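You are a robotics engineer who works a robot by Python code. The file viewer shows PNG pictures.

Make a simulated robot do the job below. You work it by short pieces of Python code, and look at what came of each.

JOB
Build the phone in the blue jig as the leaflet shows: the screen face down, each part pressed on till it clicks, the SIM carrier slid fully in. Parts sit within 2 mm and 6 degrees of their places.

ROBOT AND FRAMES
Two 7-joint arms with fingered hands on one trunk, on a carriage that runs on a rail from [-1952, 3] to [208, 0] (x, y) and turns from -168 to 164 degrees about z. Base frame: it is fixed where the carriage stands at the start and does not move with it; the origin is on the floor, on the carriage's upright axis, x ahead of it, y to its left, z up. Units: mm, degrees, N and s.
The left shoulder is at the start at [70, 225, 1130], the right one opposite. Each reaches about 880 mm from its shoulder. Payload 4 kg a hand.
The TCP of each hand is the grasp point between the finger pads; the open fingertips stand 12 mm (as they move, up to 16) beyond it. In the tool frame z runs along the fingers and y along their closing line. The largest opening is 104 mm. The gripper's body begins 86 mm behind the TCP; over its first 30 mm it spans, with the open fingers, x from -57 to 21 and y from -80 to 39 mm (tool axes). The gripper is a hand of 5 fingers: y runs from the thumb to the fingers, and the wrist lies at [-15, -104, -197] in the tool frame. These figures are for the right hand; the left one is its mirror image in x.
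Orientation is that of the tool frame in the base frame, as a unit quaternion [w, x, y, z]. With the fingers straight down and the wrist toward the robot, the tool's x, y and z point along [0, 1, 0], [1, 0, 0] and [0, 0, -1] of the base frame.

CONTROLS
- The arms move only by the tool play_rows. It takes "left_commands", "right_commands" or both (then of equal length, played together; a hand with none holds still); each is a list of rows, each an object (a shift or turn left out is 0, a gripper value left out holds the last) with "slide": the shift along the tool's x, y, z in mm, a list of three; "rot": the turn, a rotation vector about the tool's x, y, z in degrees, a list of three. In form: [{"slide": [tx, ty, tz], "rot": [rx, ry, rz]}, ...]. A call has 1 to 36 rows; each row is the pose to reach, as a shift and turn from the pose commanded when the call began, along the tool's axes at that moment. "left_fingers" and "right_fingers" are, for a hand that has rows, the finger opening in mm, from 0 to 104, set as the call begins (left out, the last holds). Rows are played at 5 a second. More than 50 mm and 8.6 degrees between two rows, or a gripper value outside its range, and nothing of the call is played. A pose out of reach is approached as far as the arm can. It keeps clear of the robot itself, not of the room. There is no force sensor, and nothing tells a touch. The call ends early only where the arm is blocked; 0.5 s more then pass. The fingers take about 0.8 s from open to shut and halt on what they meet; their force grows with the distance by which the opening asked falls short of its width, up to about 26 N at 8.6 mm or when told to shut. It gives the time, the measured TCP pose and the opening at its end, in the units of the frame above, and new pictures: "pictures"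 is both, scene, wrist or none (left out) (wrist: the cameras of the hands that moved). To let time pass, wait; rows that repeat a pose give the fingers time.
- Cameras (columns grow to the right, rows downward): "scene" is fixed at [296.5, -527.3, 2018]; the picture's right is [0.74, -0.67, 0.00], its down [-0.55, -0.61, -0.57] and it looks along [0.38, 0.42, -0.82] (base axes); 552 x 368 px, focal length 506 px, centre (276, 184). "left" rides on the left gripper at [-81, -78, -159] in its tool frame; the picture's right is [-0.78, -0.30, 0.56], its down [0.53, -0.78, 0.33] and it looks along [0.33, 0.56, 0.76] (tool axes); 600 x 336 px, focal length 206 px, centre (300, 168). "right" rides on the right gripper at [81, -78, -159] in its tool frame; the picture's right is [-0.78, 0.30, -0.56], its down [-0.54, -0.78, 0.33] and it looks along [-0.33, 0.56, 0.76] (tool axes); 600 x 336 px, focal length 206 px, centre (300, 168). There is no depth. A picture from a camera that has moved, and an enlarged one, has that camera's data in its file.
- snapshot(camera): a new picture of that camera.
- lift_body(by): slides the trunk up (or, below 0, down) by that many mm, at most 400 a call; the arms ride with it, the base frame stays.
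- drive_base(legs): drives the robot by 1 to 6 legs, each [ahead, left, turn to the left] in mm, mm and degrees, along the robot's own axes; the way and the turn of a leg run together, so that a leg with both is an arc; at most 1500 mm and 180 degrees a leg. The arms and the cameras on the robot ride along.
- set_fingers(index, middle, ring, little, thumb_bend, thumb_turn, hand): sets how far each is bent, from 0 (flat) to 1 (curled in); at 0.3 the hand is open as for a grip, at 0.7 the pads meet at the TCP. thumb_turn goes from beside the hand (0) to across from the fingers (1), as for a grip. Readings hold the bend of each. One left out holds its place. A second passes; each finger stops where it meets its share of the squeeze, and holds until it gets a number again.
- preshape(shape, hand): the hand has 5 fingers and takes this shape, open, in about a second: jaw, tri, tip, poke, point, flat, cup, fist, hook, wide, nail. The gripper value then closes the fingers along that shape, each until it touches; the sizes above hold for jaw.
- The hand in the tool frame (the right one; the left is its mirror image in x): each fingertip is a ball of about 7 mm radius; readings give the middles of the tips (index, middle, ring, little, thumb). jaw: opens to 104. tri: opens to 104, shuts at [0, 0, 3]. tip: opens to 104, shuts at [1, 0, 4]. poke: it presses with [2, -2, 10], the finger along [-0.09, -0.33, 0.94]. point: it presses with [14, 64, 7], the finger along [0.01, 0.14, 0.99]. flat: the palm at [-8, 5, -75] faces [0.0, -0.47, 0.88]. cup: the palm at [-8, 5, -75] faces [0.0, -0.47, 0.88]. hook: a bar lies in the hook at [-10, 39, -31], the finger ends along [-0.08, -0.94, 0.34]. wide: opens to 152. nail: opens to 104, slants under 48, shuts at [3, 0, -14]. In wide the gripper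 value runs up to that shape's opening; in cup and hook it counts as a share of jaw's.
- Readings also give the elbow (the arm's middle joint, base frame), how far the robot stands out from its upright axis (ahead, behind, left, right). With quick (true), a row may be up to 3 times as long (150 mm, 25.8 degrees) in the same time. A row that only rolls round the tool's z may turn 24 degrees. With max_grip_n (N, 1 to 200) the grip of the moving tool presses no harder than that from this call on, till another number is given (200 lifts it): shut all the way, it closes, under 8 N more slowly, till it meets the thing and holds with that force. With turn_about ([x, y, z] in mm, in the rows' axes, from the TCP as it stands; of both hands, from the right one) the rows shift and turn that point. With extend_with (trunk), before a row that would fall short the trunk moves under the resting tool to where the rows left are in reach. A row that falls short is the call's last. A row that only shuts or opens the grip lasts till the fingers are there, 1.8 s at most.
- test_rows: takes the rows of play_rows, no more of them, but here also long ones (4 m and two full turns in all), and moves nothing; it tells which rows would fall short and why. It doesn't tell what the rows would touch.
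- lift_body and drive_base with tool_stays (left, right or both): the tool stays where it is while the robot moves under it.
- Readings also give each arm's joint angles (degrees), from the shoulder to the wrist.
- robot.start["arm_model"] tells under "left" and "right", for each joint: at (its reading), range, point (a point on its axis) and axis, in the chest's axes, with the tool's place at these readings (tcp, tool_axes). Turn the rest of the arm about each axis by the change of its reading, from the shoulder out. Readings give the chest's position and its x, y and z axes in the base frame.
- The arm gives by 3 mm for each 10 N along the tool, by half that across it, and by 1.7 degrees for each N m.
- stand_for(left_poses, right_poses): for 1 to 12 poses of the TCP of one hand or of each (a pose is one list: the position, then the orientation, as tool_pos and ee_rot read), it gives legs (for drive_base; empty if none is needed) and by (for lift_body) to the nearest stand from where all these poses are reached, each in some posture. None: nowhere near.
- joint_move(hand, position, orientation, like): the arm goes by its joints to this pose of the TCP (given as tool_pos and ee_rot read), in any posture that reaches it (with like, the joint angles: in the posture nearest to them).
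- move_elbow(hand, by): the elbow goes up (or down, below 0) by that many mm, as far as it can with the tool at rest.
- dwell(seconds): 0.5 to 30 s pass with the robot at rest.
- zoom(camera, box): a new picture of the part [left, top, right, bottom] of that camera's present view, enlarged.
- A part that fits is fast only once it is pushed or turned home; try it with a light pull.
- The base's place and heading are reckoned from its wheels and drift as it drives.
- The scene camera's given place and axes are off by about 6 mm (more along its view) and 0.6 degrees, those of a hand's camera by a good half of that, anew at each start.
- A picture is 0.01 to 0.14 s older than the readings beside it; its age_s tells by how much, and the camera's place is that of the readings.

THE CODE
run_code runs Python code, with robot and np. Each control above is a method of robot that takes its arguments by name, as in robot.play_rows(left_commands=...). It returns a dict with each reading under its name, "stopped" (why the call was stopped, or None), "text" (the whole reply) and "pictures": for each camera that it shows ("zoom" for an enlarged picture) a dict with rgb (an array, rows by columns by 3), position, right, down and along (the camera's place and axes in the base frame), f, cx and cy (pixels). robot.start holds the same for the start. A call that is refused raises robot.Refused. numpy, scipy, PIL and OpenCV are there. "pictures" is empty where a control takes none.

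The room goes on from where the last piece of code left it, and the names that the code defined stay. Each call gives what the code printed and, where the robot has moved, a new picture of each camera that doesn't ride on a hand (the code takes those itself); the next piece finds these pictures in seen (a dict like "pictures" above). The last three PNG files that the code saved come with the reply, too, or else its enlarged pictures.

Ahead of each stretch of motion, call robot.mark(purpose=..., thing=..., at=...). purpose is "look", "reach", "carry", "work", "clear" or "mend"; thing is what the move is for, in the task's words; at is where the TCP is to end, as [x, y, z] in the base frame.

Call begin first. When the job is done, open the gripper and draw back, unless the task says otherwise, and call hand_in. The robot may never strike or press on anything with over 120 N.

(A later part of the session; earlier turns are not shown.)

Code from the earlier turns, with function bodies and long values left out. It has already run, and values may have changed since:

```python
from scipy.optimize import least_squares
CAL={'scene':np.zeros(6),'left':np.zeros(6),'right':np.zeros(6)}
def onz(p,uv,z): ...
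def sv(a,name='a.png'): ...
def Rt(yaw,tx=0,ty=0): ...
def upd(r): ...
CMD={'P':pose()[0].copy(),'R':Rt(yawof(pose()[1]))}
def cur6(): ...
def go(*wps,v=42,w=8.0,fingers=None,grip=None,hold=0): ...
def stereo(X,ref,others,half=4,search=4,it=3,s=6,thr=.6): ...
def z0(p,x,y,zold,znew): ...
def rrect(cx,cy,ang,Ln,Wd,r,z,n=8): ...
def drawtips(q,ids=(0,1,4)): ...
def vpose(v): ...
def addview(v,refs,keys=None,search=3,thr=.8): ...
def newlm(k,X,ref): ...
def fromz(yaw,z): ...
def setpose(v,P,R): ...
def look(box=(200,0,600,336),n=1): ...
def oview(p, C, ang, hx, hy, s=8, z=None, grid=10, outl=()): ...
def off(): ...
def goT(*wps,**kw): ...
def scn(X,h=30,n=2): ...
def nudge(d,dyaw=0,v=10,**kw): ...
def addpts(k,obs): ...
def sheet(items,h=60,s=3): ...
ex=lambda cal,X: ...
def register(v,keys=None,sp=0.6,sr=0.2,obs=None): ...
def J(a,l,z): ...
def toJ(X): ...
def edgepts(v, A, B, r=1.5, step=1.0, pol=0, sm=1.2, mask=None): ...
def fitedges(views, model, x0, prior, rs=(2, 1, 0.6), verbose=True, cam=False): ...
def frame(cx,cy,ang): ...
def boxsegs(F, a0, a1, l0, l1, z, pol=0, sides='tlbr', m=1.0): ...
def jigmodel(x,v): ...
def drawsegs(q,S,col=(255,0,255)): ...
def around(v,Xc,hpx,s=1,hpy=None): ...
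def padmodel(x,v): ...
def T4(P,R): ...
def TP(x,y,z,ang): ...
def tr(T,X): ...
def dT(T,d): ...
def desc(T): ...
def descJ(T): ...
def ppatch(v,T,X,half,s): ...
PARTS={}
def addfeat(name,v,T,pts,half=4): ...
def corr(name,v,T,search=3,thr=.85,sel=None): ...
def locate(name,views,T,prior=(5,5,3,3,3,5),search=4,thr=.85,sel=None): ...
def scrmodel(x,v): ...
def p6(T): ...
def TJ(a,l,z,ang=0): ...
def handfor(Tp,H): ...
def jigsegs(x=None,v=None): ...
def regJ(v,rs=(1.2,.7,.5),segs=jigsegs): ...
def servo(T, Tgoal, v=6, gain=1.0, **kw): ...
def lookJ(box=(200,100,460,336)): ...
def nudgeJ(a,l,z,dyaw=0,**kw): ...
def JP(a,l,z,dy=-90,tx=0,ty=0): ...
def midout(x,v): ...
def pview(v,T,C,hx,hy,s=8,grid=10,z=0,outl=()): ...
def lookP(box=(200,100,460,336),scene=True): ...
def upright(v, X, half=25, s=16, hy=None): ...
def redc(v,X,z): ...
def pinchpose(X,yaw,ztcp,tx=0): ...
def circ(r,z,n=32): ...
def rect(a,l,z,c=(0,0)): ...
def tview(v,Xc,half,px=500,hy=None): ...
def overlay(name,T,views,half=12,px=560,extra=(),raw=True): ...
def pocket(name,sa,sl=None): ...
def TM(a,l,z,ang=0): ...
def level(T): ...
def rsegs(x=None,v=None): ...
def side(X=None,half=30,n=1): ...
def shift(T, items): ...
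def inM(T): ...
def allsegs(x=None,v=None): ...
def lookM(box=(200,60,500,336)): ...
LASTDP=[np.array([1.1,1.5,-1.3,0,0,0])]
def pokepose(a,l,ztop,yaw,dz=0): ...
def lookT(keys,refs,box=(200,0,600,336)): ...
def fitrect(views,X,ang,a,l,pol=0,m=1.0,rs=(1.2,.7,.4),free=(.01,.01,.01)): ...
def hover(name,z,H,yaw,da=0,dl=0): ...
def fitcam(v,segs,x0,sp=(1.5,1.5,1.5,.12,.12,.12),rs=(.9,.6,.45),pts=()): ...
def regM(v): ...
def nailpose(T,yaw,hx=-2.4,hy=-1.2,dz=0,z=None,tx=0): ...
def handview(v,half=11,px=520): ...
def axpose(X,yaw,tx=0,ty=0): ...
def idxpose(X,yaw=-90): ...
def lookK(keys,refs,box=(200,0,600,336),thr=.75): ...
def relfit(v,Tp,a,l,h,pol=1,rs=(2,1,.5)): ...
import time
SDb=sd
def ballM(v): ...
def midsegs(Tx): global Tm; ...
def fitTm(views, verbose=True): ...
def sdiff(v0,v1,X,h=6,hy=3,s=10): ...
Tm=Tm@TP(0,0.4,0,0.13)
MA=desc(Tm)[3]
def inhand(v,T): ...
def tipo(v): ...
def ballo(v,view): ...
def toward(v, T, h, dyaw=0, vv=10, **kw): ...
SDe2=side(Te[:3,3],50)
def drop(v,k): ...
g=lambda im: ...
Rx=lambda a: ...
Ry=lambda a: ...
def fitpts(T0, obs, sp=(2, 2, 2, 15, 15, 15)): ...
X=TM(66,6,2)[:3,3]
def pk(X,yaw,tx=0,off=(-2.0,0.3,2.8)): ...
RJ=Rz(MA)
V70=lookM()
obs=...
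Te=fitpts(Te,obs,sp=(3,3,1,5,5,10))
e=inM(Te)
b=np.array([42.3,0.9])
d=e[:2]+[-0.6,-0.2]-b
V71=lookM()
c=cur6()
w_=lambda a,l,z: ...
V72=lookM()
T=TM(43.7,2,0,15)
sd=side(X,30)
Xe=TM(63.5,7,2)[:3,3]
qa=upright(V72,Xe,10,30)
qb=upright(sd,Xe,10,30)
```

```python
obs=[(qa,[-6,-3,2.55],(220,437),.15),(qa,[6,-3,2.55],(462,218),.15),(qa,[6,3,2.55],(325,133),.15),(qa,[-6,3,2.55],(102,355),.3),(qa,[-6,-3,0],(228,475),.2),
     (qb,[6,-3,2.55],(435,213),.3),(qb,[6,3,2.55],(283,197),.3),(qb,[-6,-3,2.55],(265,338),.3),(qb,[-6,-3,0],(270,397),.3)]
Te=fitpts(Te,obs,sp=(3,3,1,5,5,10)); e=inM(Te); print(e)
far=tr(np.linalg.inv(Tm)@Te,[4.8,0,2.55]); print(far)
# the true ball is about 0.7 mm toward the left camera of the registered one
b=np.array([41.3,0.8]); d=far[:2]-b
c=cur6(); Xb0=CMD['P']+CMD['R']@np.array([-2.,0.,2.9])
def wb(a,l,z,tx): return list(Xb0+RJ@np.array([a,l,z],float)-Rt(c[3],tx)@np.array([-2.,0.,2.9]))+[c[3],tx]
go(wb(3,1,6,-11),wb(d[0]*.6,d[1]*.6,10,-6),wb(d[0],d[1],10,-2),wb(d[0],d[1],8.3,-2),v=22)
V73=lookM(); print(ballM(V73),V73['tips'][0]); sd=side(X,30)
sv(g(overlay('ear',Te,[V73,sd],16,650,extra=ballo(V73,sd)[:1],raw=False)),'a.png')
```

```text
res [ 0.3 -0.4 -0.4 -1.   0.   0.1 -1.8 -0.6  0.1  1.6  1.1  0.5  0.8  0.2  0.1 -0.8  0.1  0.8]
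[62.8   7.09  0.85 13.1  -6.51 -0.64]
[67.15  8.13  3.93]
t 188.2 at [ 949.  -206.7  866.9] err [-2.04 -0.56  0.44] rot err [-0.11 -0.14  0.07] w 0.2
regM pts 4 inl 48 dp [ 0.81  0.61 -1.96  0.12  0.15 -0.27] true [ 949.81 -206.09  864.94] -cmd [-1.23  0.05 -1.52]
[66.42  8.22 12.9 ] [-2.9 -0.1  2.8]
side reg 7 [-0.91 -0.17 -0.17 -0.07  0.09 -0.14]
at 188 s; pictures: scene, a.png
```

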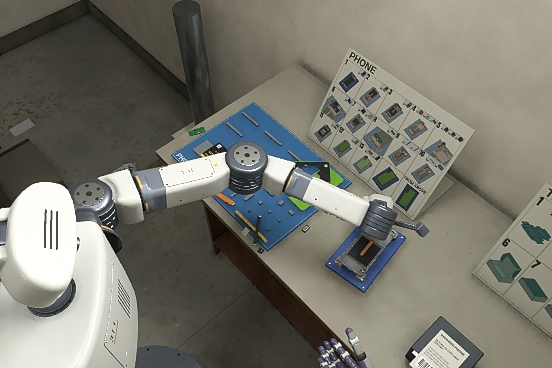

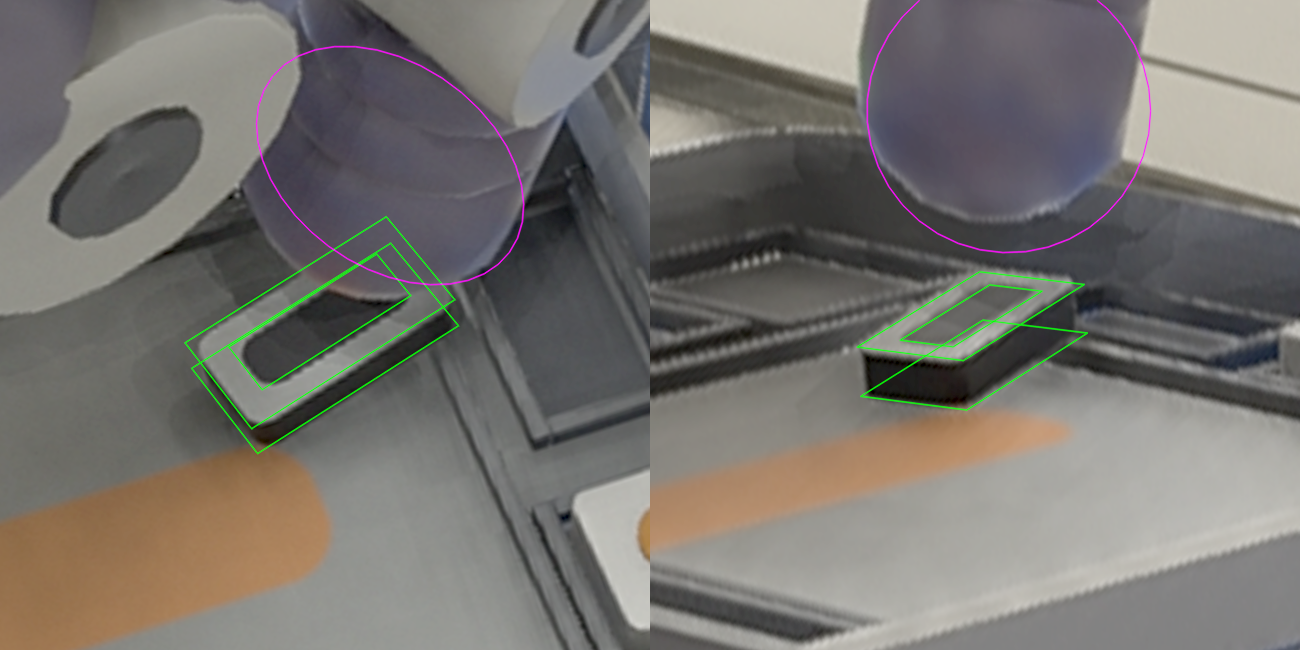

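```python
c=cur6(); w_=lambda a,l,z:list(c+np.r_[RJ@np.array([a,l,z],float),0,0,0])
go(w_(2.5,0.3,-1),w_(2.5,0.3,-7.3),v=12)
V74=lookM(); print(ballM(V74),V74['tips'][0]); sd=side(X,30)
sv(g(overlay('ear',Te,[V74,sd],16,650,extra=ballo(V74,sd)[:1],raw=False)),'a.png')
```

```text
t 188.8 at [ 952.1 -204.4  861.1] err [-1.37  1.08  1.94] rot err [-0.22 -0.34 -0.09] w 0.2
regM pts 4 inl 47 dp [ 1.01 -0.45 -1.32  0.16  0.15 -0.23] true [ 953.11 -204.85  859.78] -cmd [-0.36  0.63  0.62]
[69.39  8.1   7.23] [-3.5 -0.9  3.3]
side reg 7 [-0.95  0.02  0.21 -0.09  0.09 -0.11]
at 189 s; pictures: scene, a.png
```

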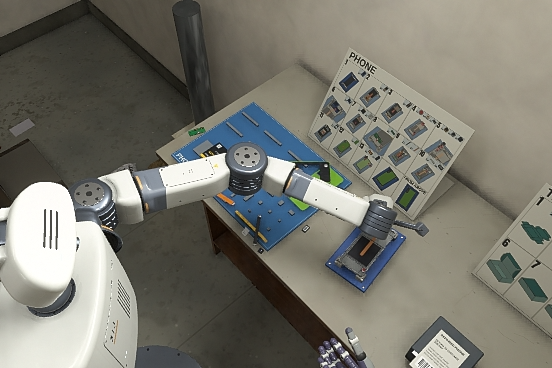

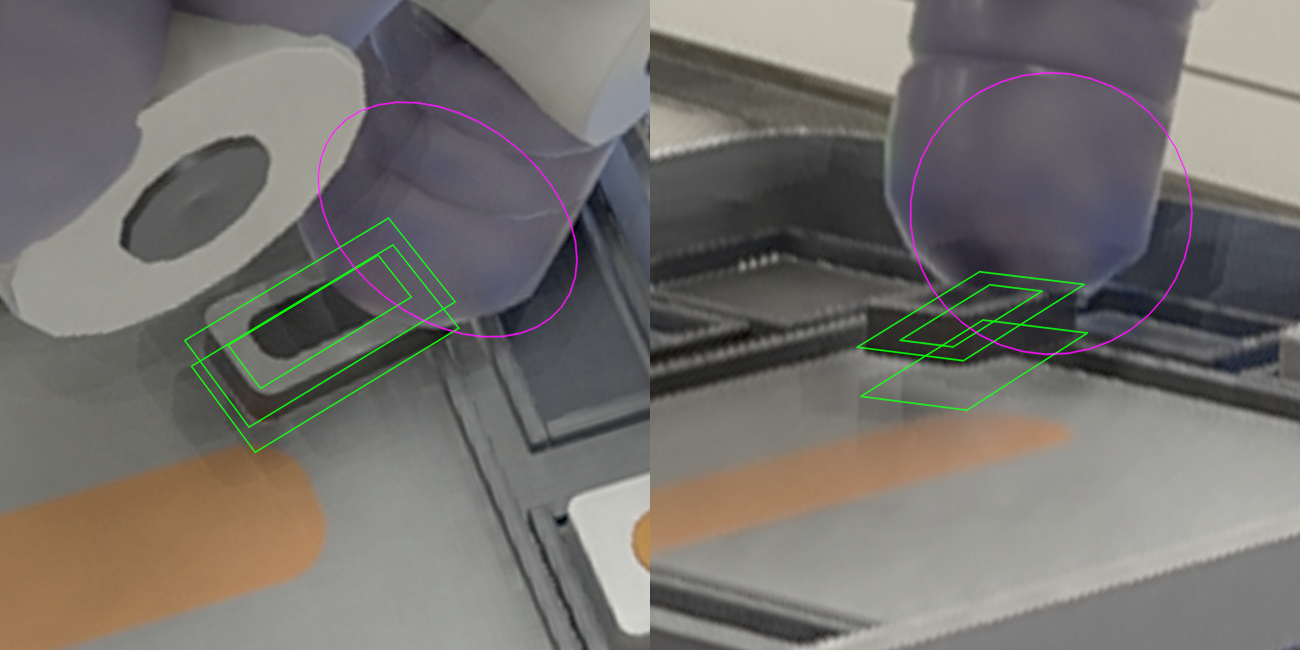

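```python
c=cur6(); w_=lambda a,l,z:list(c+np.r_[RJ@np.array([a,l,z],float),0,0,0])
go(w_(-3,-0.7,-0.8),w_(-6,-1.4,-1.9),w_(-20,-4.6,-1.9),v=10)
V75=lookM(); print(ballM(V75),V75['tips'][0])
T=TM(43.7,2.5,0,13); sd=side(X,30)
sv(g(overlay('ear',T,[V75,sd],20,650,extra=ballo(V75,sd)[:1],raw=False)),'a.png')
```

```text
t 190.4 at [ 934.8 -211.8  860.4] err [0.45 1.14 3.14] rot err [-0.23 -0.59  0.06] w 0.2
regM pts 5 inl 54 dp [ 0.53 -0.1  -1.4  -0.03  0.17 -0.19] true [ 935.33 -211.9   859.  ] -cmd [0.98 1.04 1.74]
[56.56  9.22  4.9 ] [-0.7  6.5  5.1]
side reg 7 [-0.86 -0.02  0.47 -0.1   0.11 -0.07]
at 191 s; pictures: scene, a.png
```

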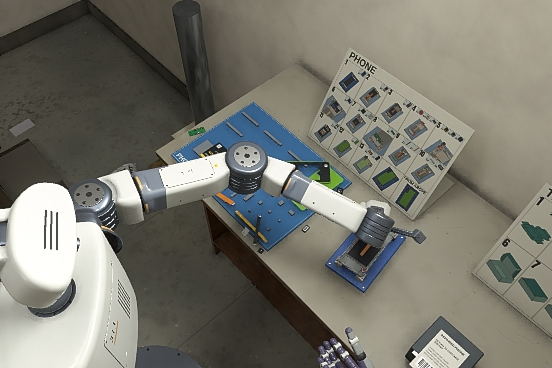

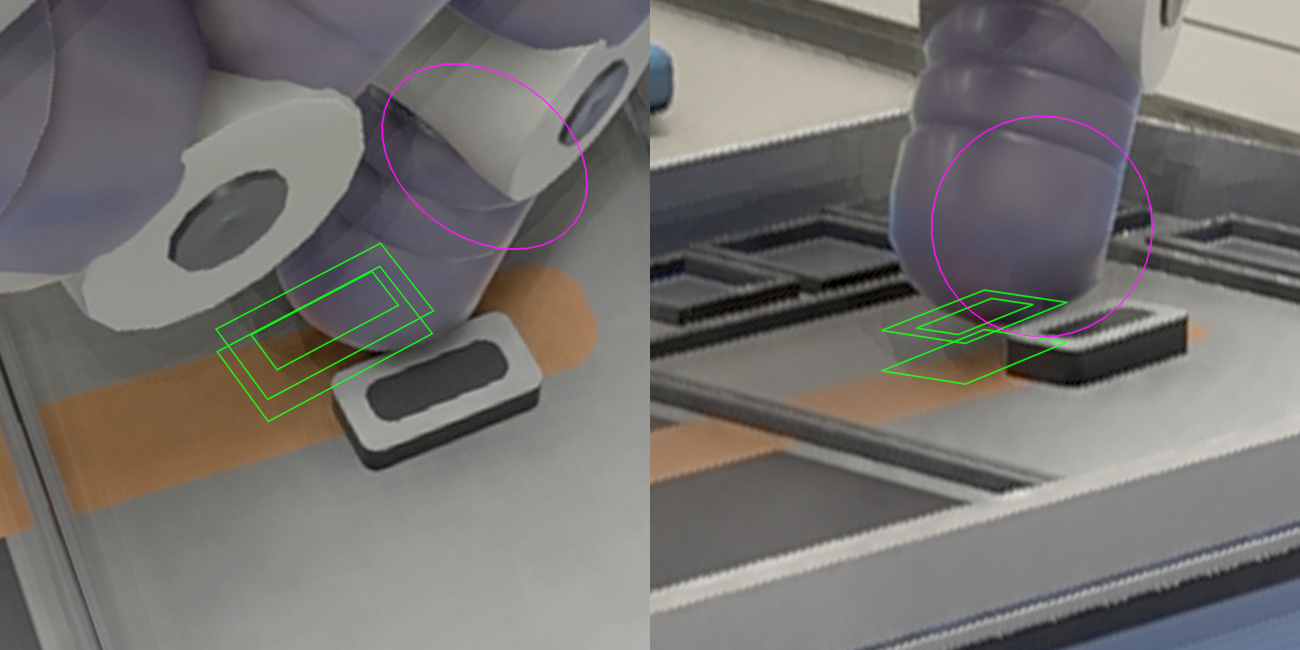

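```python
def fitflat(views,T,a,l,h,pol=1,rs=(1.5,.8,.4)):
    d=desc(T); x=fitrect(views,[d[0],d[1],d[2]+h],d[3],a,l,pol,rs=rs); return TP(x[0],x[1],d[2],x[2])
q=tview(V75,T[:3,3]+[0,0,2],20,650); Xc=onz(q,(437,380),Tm[2,3]+2.55); print(tr(np.linalg.inv(Tm),Xc))
Te=fitflat([V75],TP(Xc[0],Xc[1],Tm[2,3],MA+3),12.1,6.1,2.55); print(inM(Te))
sv(g(overlay('ear',Te,[V75,sd],16,650,raw=False)),'a.png')
r=robot.snapshot(camera='scene'); print([k for k in r if 'tip' in k]); print(r.get('left_fingertips'))
sv(g(upright(SDe2,[866,24,842],36,20,14)['rgb']),'b.png')
```

```text
[48.65 -3.95  2.65]
fit [ 935.48 -223.2    14.02   12.1     6.1   851.93] n 23 inl 1.00 mad 0.01
[48.63 -3.95  0.1   5.65 -0.12  0.03]
[]
None
at 191 s; pictures: a.png, b.png
```

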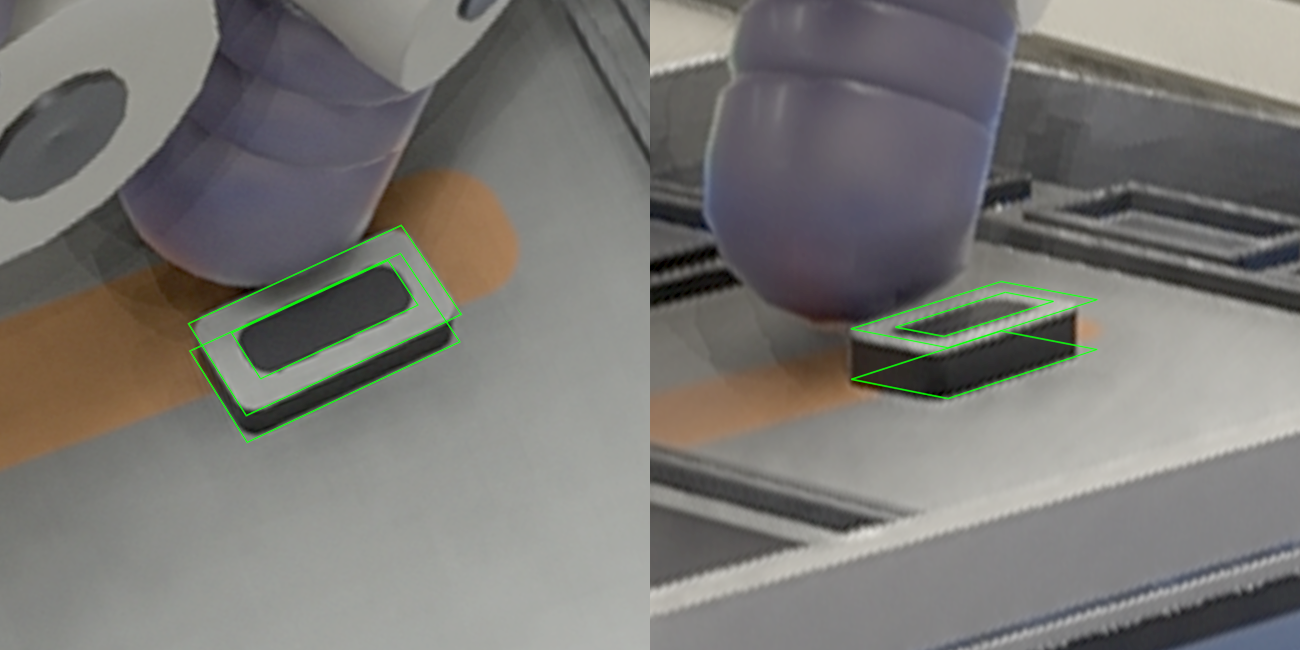

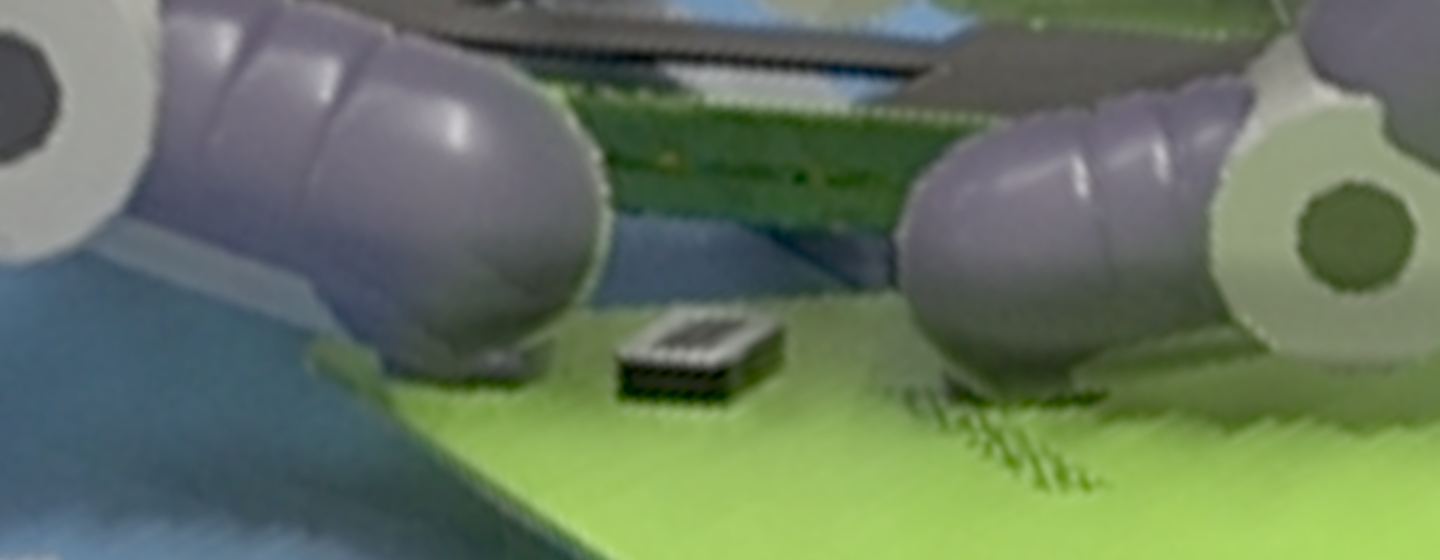

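```python
c=cur6(); b=np.array([50.3,4.6])
wz=lambda a,l,z:list(np.r_[c[:2]+(RJ@np.array([a-b[0],l-b[1],0.]))[:2],z,c[3:]])
go(wz(51,5.3,863),wz(60,4,863),wz(62,-2.6,861.5),wz(60,-2.8,860),v=14)
V76=lookM(); print(ballM(V76),V76['tips'][0]); sd=side(X,30)
sv(g(overlay('ear',Te,[V76,sd],18,650,extra=ballo(V76,sd)[:1],raw=False)),'a.png')
```

```text
t 192.0 at [ 944.6 -219.1  860.1] err [-0.43 -0.25  0.1 ] rot err [-0.05 -0.04 -0.08] w 0.2
regM pts 5 inl 48 dp [ 1.28  2.07 -0.58  0.07  0.22 -0.27] true [ 945.88 -217.03  859.52] -cmd [ 0.85  1.82 -0.48]
[61.41 -1.39  7.48] [-2.5  0.6  2.8]
side reg 7 [-0.54 -0.41  0.19 -0.11  0.12 -0.08]
at 192 s; pictures: scene, a.png
```

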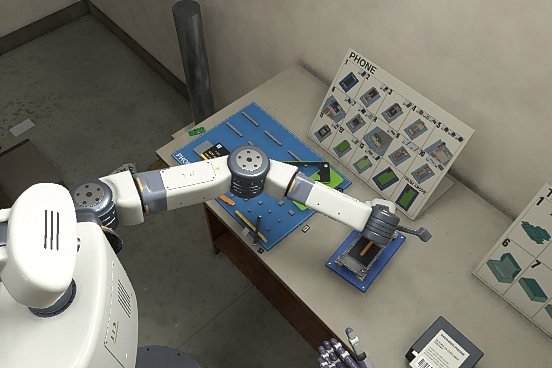

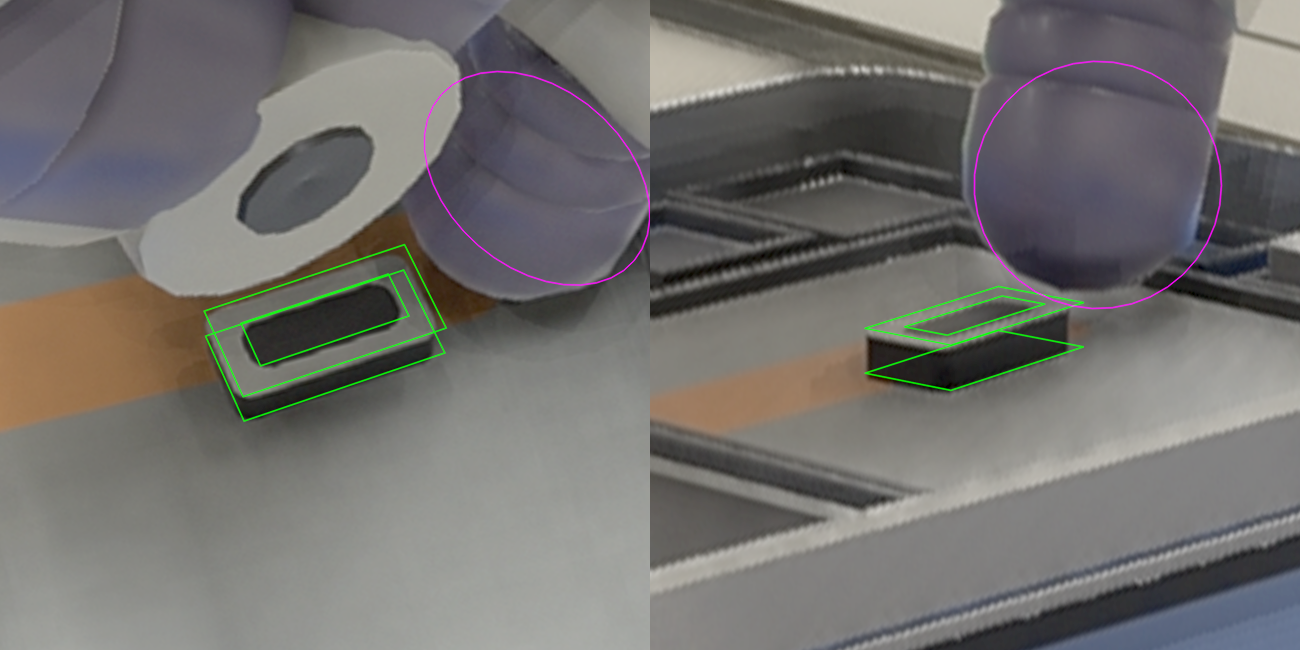

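```python
c=cur6(); w_=lambda a,l,z:list(c+np.r_[RJ@np.array([a,l,z],float),0,0,0])
go(w_(-1.3,-1.6,-0.8),w_(-6.3,-2.1,-1.1),v=9)
V77=lookM(); print(ballM(V77),V77['tips'][0]); sd=side(X,30)
T=TM(44,-4.4,0,5.6)
sv(g(overlay('ear',T,[V77,sd],18,650,extra=ballo(V77,sd)[:1],raw=False)),'a.png')
```

```text
t 192.7 at [ 938.6 -221.1  860.1] err [-0.5   0.74  1.2 ] rot err [-0.17 -0.24  0.07] w 0.2
regM pts 5 inl 48 dp [ 2.33  0.92 -1.17  0.09  0.27 -0.29] true [ 940.93 -220.18  858.93] -cmd [1.82 1.66 0.03]
[56.06 -3.46  6.29] [-2.2  0.7  3.4]
side reg 7 [-0.68 -0.25  0.37 -0.11  0.11 -0.06]
at 193 s; pictures: scene, a.png
```

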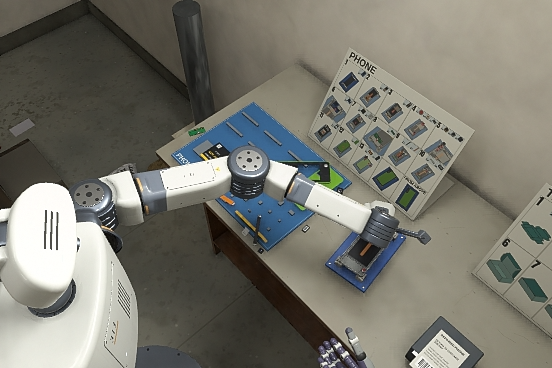

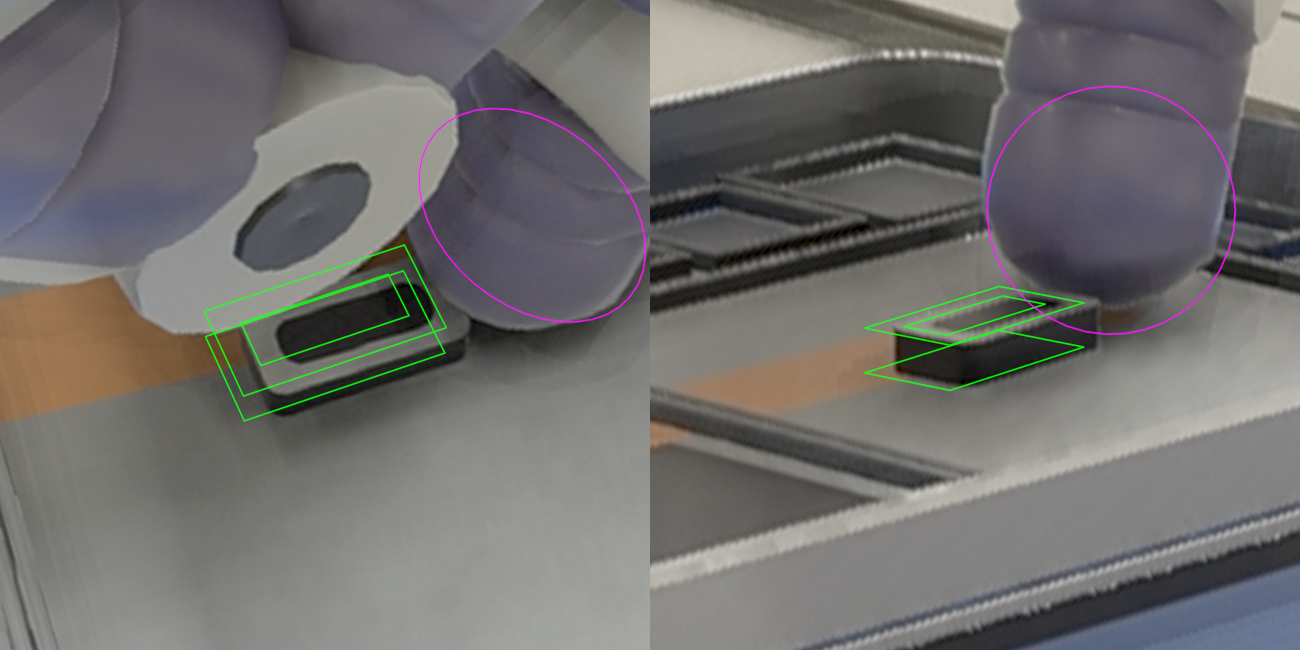

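```python
c=cur6(); w_=lambda a,l,z:list(c+np.r_[RJ@np.array([a,l,z],float),0,0,0])
go(w_(-1.9,-0.3,0),v=8)
yw=MA+5+5.5; Te=TM(44,-5,0,5)
hv=nailpose(Te,yw,-2.9,-2.0,9)
go(w_(-1,-0.3,6),[hv[0],hv[1],886,yw,0],v=35)
V78=lookM(); Te=fitflat([V78],Te,12.1,6.1,2.55); print(inM(Te))
sv(g(overlay('ear',Te,[V78,side(X,30)],18,650,raw=False)),'a.png')
```

```text
t 193.3 at [ 936.2 -220.9  859.7] err [-1.07  1.52  0.8 ] rot err [-0.11 -0.14  0.07] w 0.2
t 194.4 at [ 928.9 -222.5  886.3] err [-3.11 -0.97  0.3 ] rot err [ 0.25 -0.04 -0.07] w 0.2
regM pts 8 inl 71 dp [ 2.17  1.21 -0.53  0.01  0.11  0.  ] true [ 931.07 -221.29  885.77] -cmd [-0.94  0.24 -0.23]
fit [ 930.18 -224.82   13.75   12.1     6.1   851.84] n 28 inl 1.00 mad 0.00
[43.15 -4.77 -0.    5.38 -0.12  0.03]
side reg 7 [-0.56 -0.37 -0.   -0.08  0.11 -0.09]
at 194 s; pictures: scene, a.png
```

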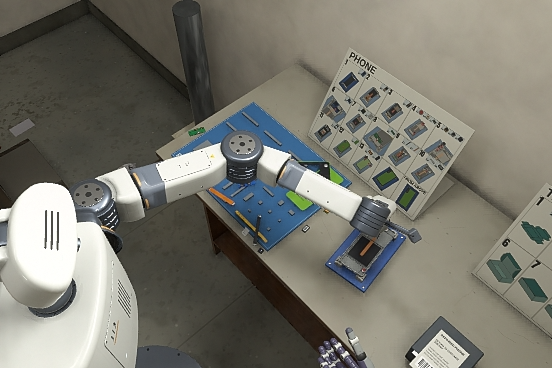

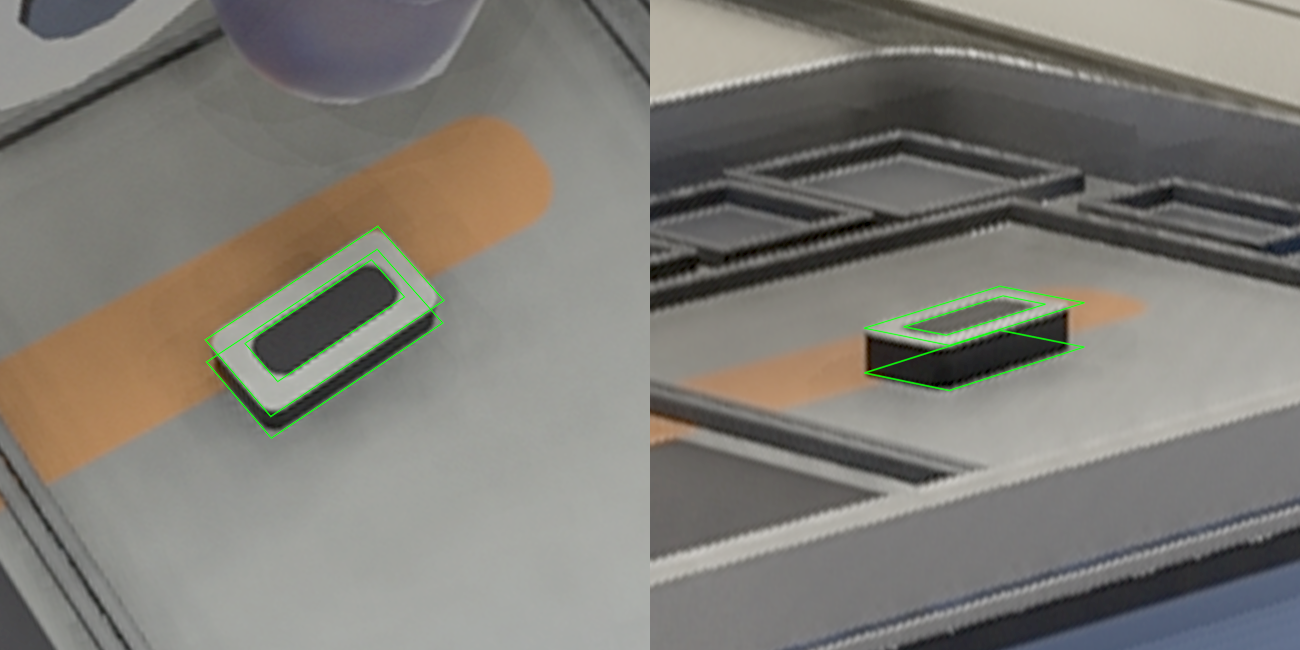

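```python
yw=desc(Te)[3]+5.5
upd(robot.preshape(shape='nail',hand='left'))
hv=nailpose(Te,yw,-2.9,-1.6,6); OFF=np.array([0,0.5,-0.5])
goT(hv,v=26,fingers=13,grip=8)
V79=lookM(); print(desc(inhand(V79,Te)),V79['tips'][[0,4]]); sd=side(Te[:3,3],40)
sv(g(overlay('ear',Te,[V79,sd],22,700,extra=ballo(V79,sd),raw=False)),'a.png')
```

```text
t 196.3 at [ 929.  -222.2  857.6] err [-1.73 -0.15  9.41] rot err [-0.68  0.62 -0.03] w 52.4
regM pts 2 inl 38 dp [ 2.01  1.87 -9.49 -0.1   0.02 -0.04] true [ 931.01 -220.33  848.11] -cmd [ 0.28  1.72 -0.08]
[  -3.98   -2.27   -1.11   95.43    0.81 -179.39] [[ -0.8  25.  -12.8]
 [  1.2 -46.1   1.3]]
at 197 s; pictures: scene, a.png
```

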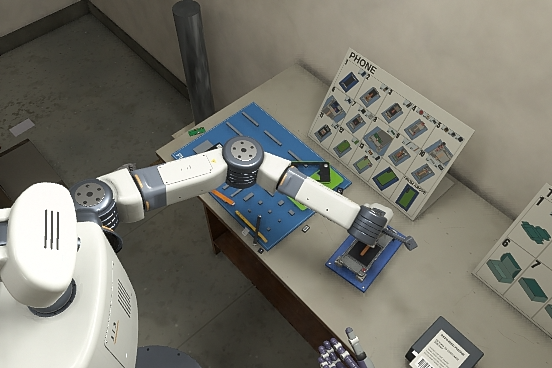

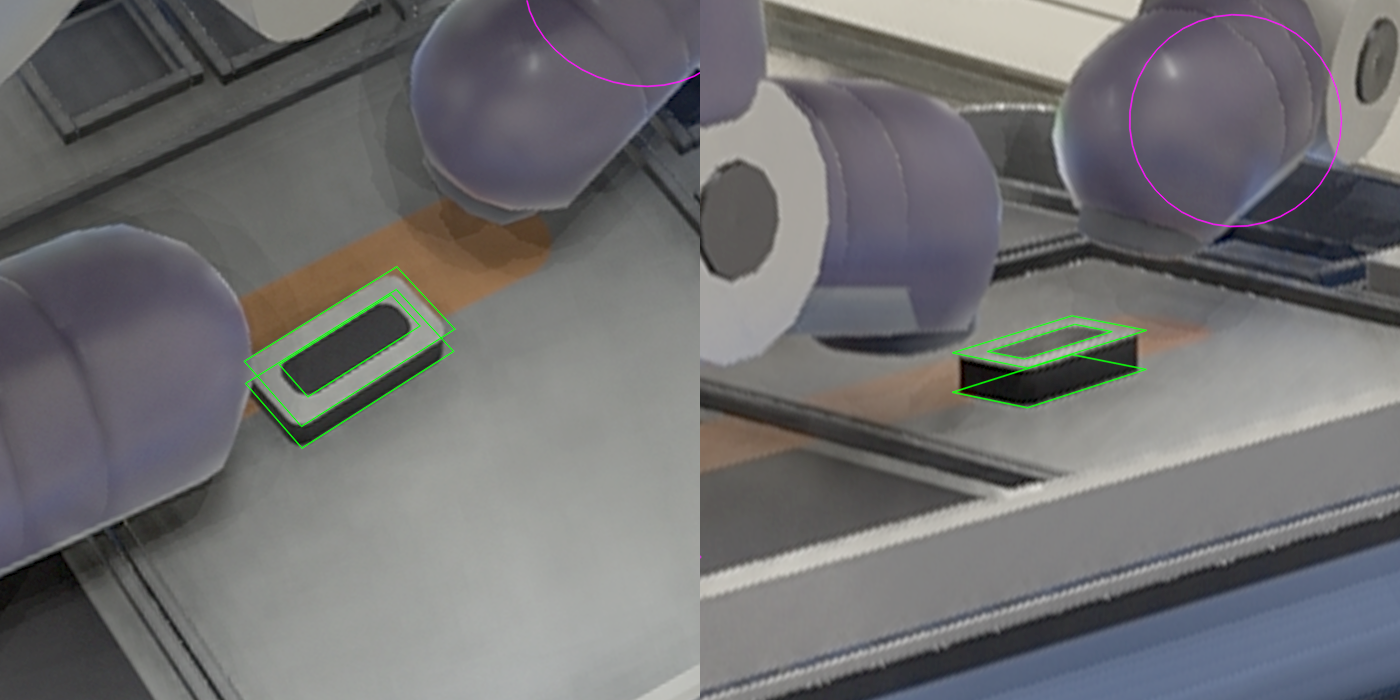

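```python
print(V79['raw'][0],CMD['P'])
setpose(V79,*V79['raw']); LASTDP.append(np.zeros(6)); regM(V79); print(desc(inhand(V79,Te)))
Tn=fitTm([V79])
for nm,X_ in [('motor',TM(-62,-29,3)[:3,3]),('notch',TM(49,-37,4)[:3,3]),('usb',TM(-81,0,4)[:3,3]),('bar',TM(-30,0,3)[:3,3])]: print(nm,sdiff(SDb,sd,X_))
V79['tips'][0]=[-3.5,11.8,-14];V79['tips'][4]=[-3,-15.5,-15]
sv(g(overlay('ear',Te,[V79,sd],22,700,extra=ballo(V79,sd),raw=False)),'a.png')
```

```text
[ 929.06 -220.78  848.79] [ 930.73 -222.05  848.19]
regM pts 3 inl 45 dp [ 2.09  0.76 -0.82 -0.07  0.08 -0.36] true [ 931.15 -220.02  847.97] -cmd [ 0.42  2.03 -0.22]
[ -4.21  -2.49  -1.33  95.3    0.14 179.89]
Tm shift [-0.16 -0.91  0.11] [array([ 2.04,  0.55, -1.16, -0.05,  0.04,  0.04])]
motor [0.97 0.08 0.97]
notch [ 0.66 -0.12  0.94]
usb [0.9  0.12 0.97]
bar [0.89 0.02 1.  ]
at 197 s; pictures: a.png
```

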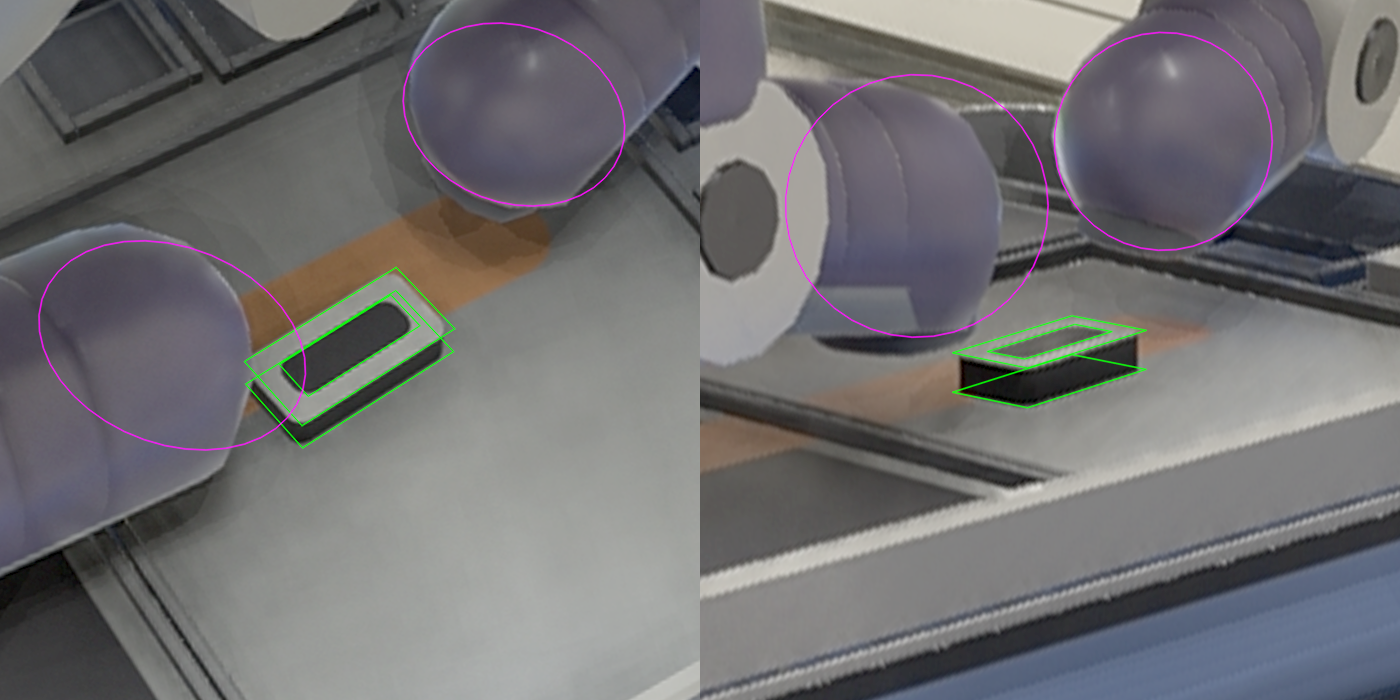

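```python
print(CAL); print(len(PARTS['mid']),[p[0].round(0).tolist() for p in PARTS['mid']])
sv(g(upright(SDb,TM(0,0,0)[:3,3],100,8,40)['rgb']),'a.png')
```

```text
{'scene': array([-1.24,  3.7 , -8.69,  0.74, -0.13,  0.17]), 'left': array([ 0.72, -2.13,  6.64,  0.38,  0.13,  0.36]), 'right': array([ 1.35, -2.64, -3.41,  0.08, -0.17, -0.08]), 'virt': array([0., 0., 0., 0., 0., 0.])}
8 [[-27.0, 0.0, 0.0], [-49.0, 29.0, 0.0], [-49.0, -29.0, 0.0], [20.0, 29.0, 0.0], [20.0, -29.0, 0.0], [20.0, 4.0, 0.0], [20.0, -4.0, 0.0], [58.0, 0.0, 0.0]]
at 197 s; pictures: a.png
```

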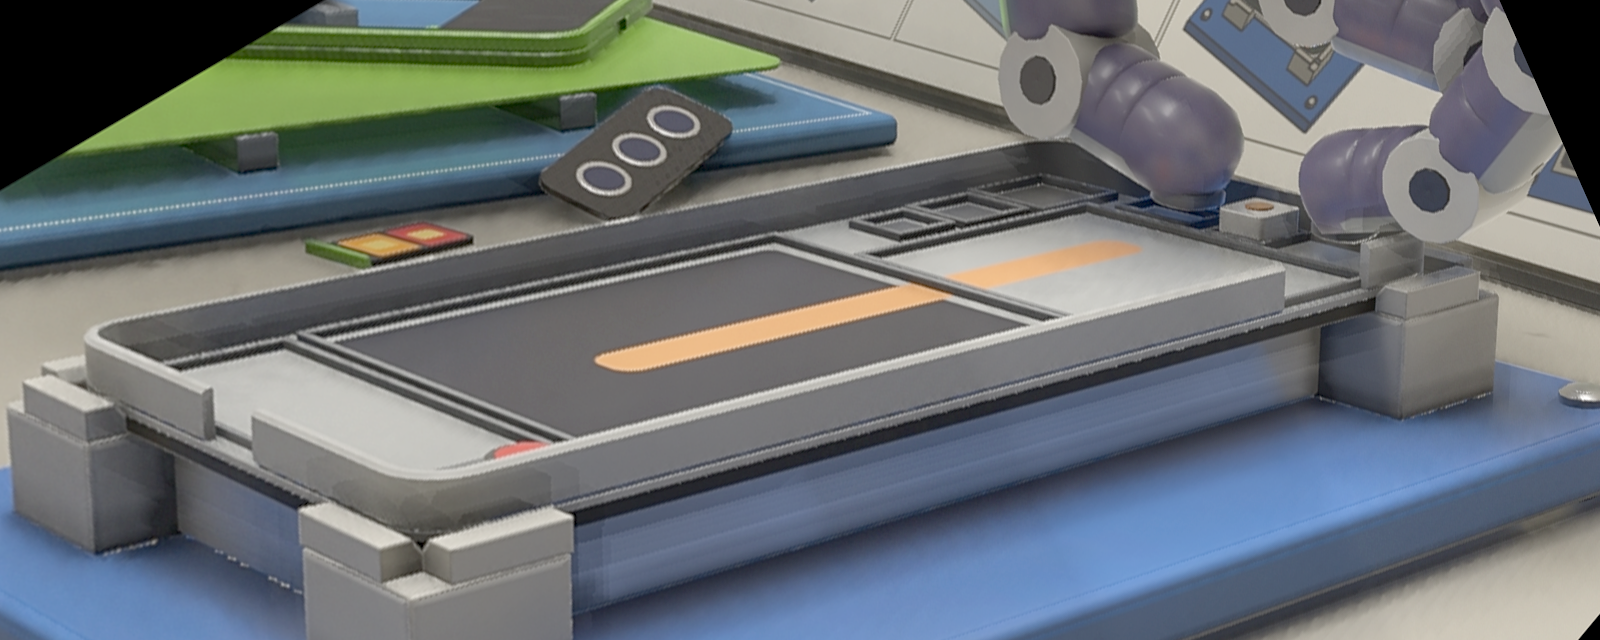

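```python
Tm0=Tm@np.linalg.inv(TP(0,0.4,0,0.13))
PF=[(49,-37,4),(-81,6,3.5),(-81,-6,3.5),(-79,33,5),(-62,-31,4),(-30,0,0),(-52,32,1),(22,31,1),(41,22,1),(22,-22,1),(70,31,1)]
def updTm(sd,verbose=True):
    global Tm,MA
    A=[];b=[]
    for p in PF:
        X_=tr(Tm0,p); r=sdiff(SDb,sd,X_,4.5,2.5)
        if r is None or r[2]<.93: continue
        q=upright(SDb,X_,1,2)['_R']; Jm=Tm0[:3,:3]@np.array([[1,0,-np.radians(p[1])],[0,1,np.radians(p[0])],[0,0,0]])
        A+=[q[:,0]@Jm,q[:,1]@Jm]; b+=list(r[:2])
    if len(b)<6: print('updTm: too few'); return
    A=np.array(A); b=np.array(b); s=least_squares(lambda d:np.r_[(A@d-b)/.05,d/[1,1,.5]],np.zeros(3),loss='soft_l1')
    Tm=Tm0@TP(s.x[0],s.x[1],0,s.x[2]); MA=desc(Tm)[3]
    if verbose: print('phone shift',s.x,'n',len(b)//2,'rms %.2f'%np.sqrt(np.mean((A@s.x-b)**2)))
def both(X=None,half=30,box=(200,60,500,336)):
    time.sleep(1); sd=side(X,half); updTm(sd); v=look(box); setpose(v,*v['raw']) if np.linalg.norm(v['raw'][0]-v['pose'][0])>3 else None; regM(v); return v,sd
eM=np.linalg.inv(Tm)@Te
updTm(sd); regM(V79); Te=fitflat([V79],Tm@eM,12.1,6.1,2.55); print(inM(Te)); print(desc(inhand(V79,Te)))
V79['tips'][4]=[-2,-19,-15.5]
sv(g(overlay('ear',Te,[V79,sd],22,700,extra=ballo(V79,sd),raw=False)),'a.png')
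```

```text
phone shift [ 0.58 -0.48  0.24] n 6 rms 0.04
regM pts 3 inl 47 dp [ 2.52  0.87 -1.64  0.13  0.11  0.01] true [ 931.58 -219.91  847.15] -cmd [ 0.85  2.14 -1.04]
fit [ 930.12 -225.29   14.01   12.1     6.1   851.84] n 28 inl 1.00 mad 0.02
[42.43 -4.43 -0.    5.53 -0.12  0.03]
[ -4.58  -3.17  -2.16  95.41   0.11 179.7 ]
at 197 s; pictures: a.png
```

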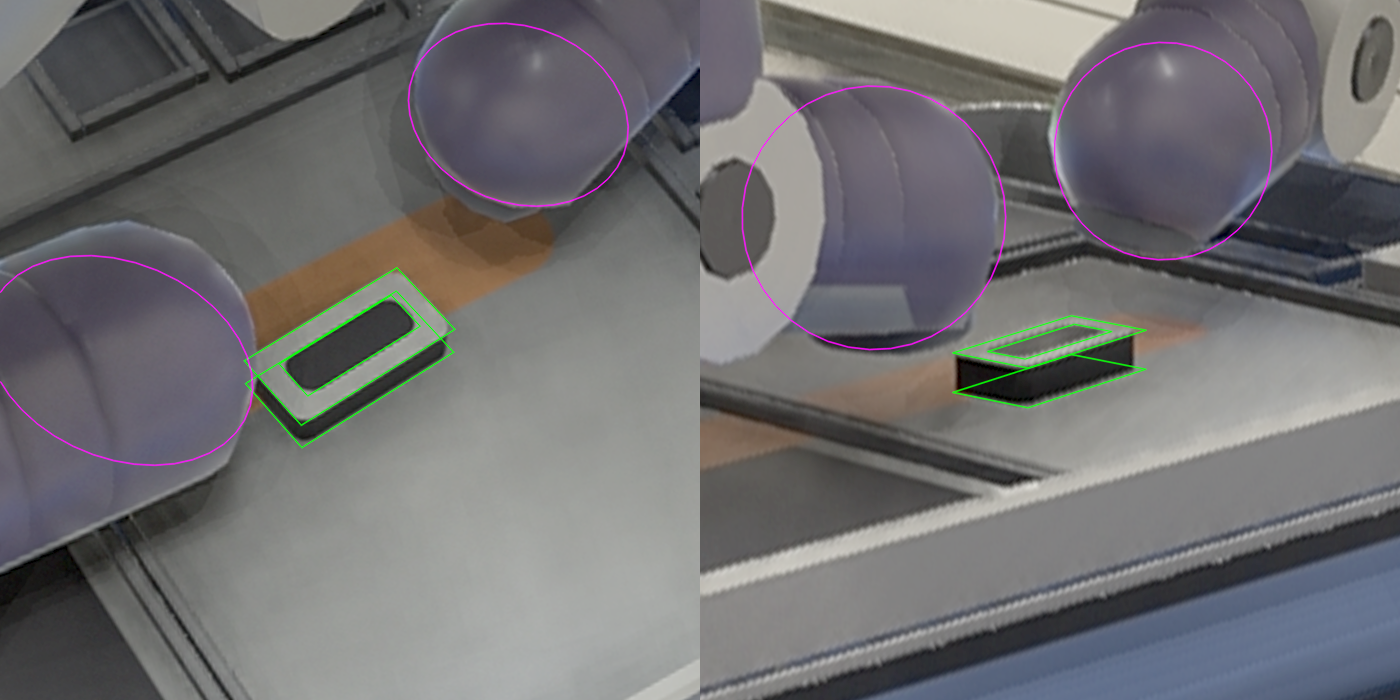

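```python
d=CMD['R']@np.array([-1.3,-0.3,0]); c=cur6()
go(list(c+np.r_[d*.8+[0,0,-0.5],0,0,0]),list(c+np.r_[d+[0,0,-2],0,0,0]),v=4,fingers=9.9,grip=8)
V80,sd=both(Te[:3,3],40); print(desc(inhand(V80,Te)),V80['tips'][[0,4]])
sv(g(overlay('ear',Te,[V80,sd],18,700,extra=ballo(V80,sd),raw=False)),'a.png')
```

```text
t 198.1 at [ 930.5 -222.5  845.3] err [-0.38  0.88 -0.89] rot err [ 0.07  0.09 -0.03] w 11.3
side reg 7 [-0.74 -0.22 -0.07 -0.08  0.11 -0.11]
phone shift [ 0.6  -0.5   0.24] n 7 rms 0.04
regM pts 3 inl 45 dp [ 0.76  0.38 -0.22  0.11 -0.04  0.17] true [ 931.26 -222.12  845.08] -cmd [ 0.38  1.26 -1.12]
[ -2.6   -2.13  -4.22  95.38   0.01 179.82] [[ -2.8  12.5 -13.3]
 [ -1.6 -13.1 -14.7]]
at 198 s; pictures: scene, a.png
```

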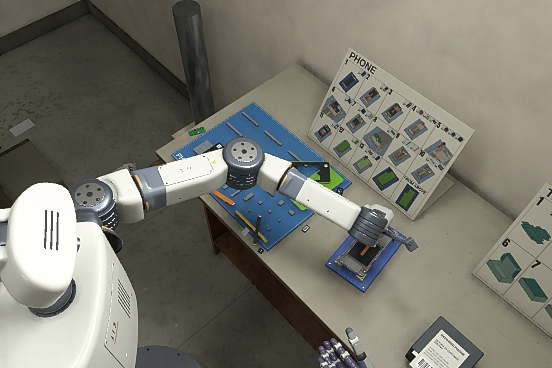

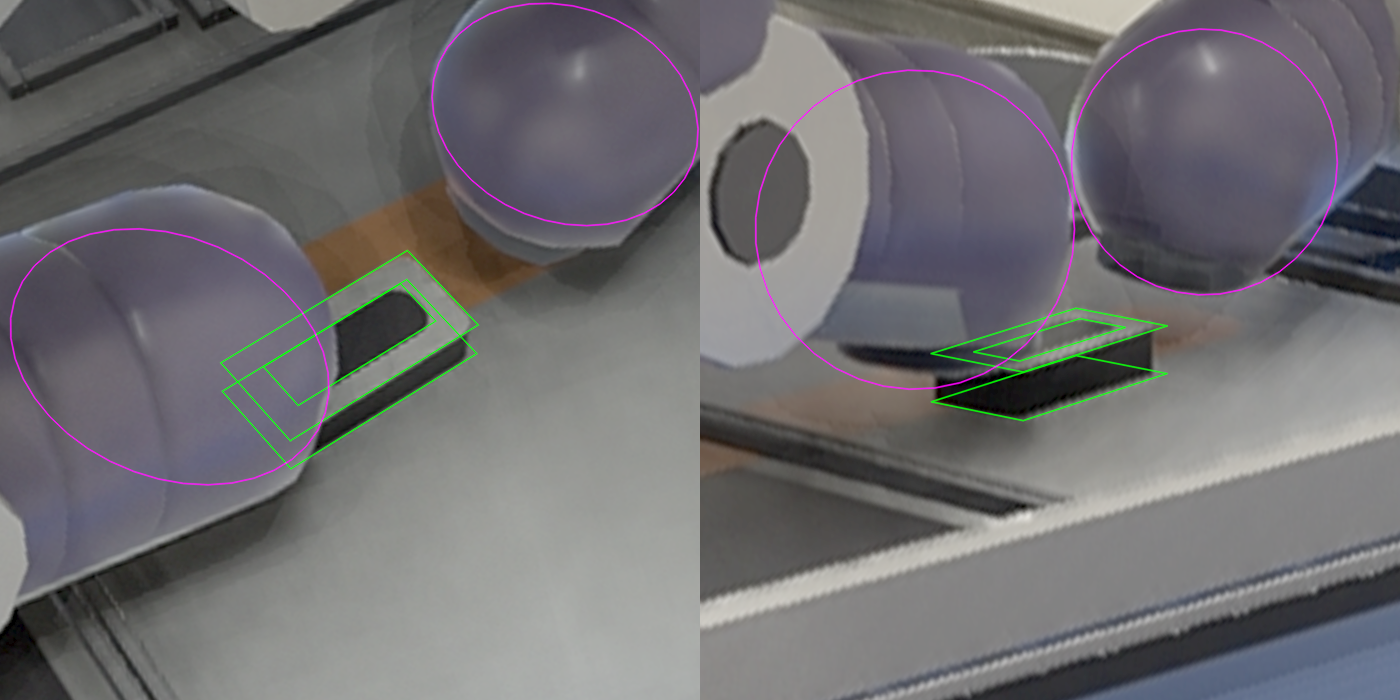

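```python
d=CMD['R']@np.array([0.2,-2.1,0]); c=cur6()
go(list(c+np.r_[d+[0,0,-0.6],0,0,0]),list(c+np.r_[d+[0,0,-4.6],0,0,0]),v=7)
V81,sd=both(Te[:3,3],40); print(desc(inhand(V81,Te)),V81['tips'][[0,4]])
sv(g(overlay('ear',Te,[V81,sd],18,700,extra=ballo(V81,sd),raw=False)),'a.png')
```

```text
t 198.8 at [ 928.9 -223.8  841.3] err [ 0.07  0.08 -0.29] rot err [ 0.    0.   -0.03] w 10.9
side reg 7 [-1.04  0.01  0.36 -0.1   0.08 -0.11]
phone shift [ 0.21 -0.31  0.21] n 6 rms 0.04
regM pts 3 inl 47 dp [0.88 1.42 0.1  0.18 0.06 0.13] true [ 929.78 -222.38  841.4 ] -cmd [ 0.95  1.51 -0.19]
[ -2.84  -0.65  -7.9   95.34   0.02 179.81] [[ -2.6  13.  -13.7]
 [ -1.6 -13.1 -14.7]]
at 199 s; pictures: scene, a.png
```

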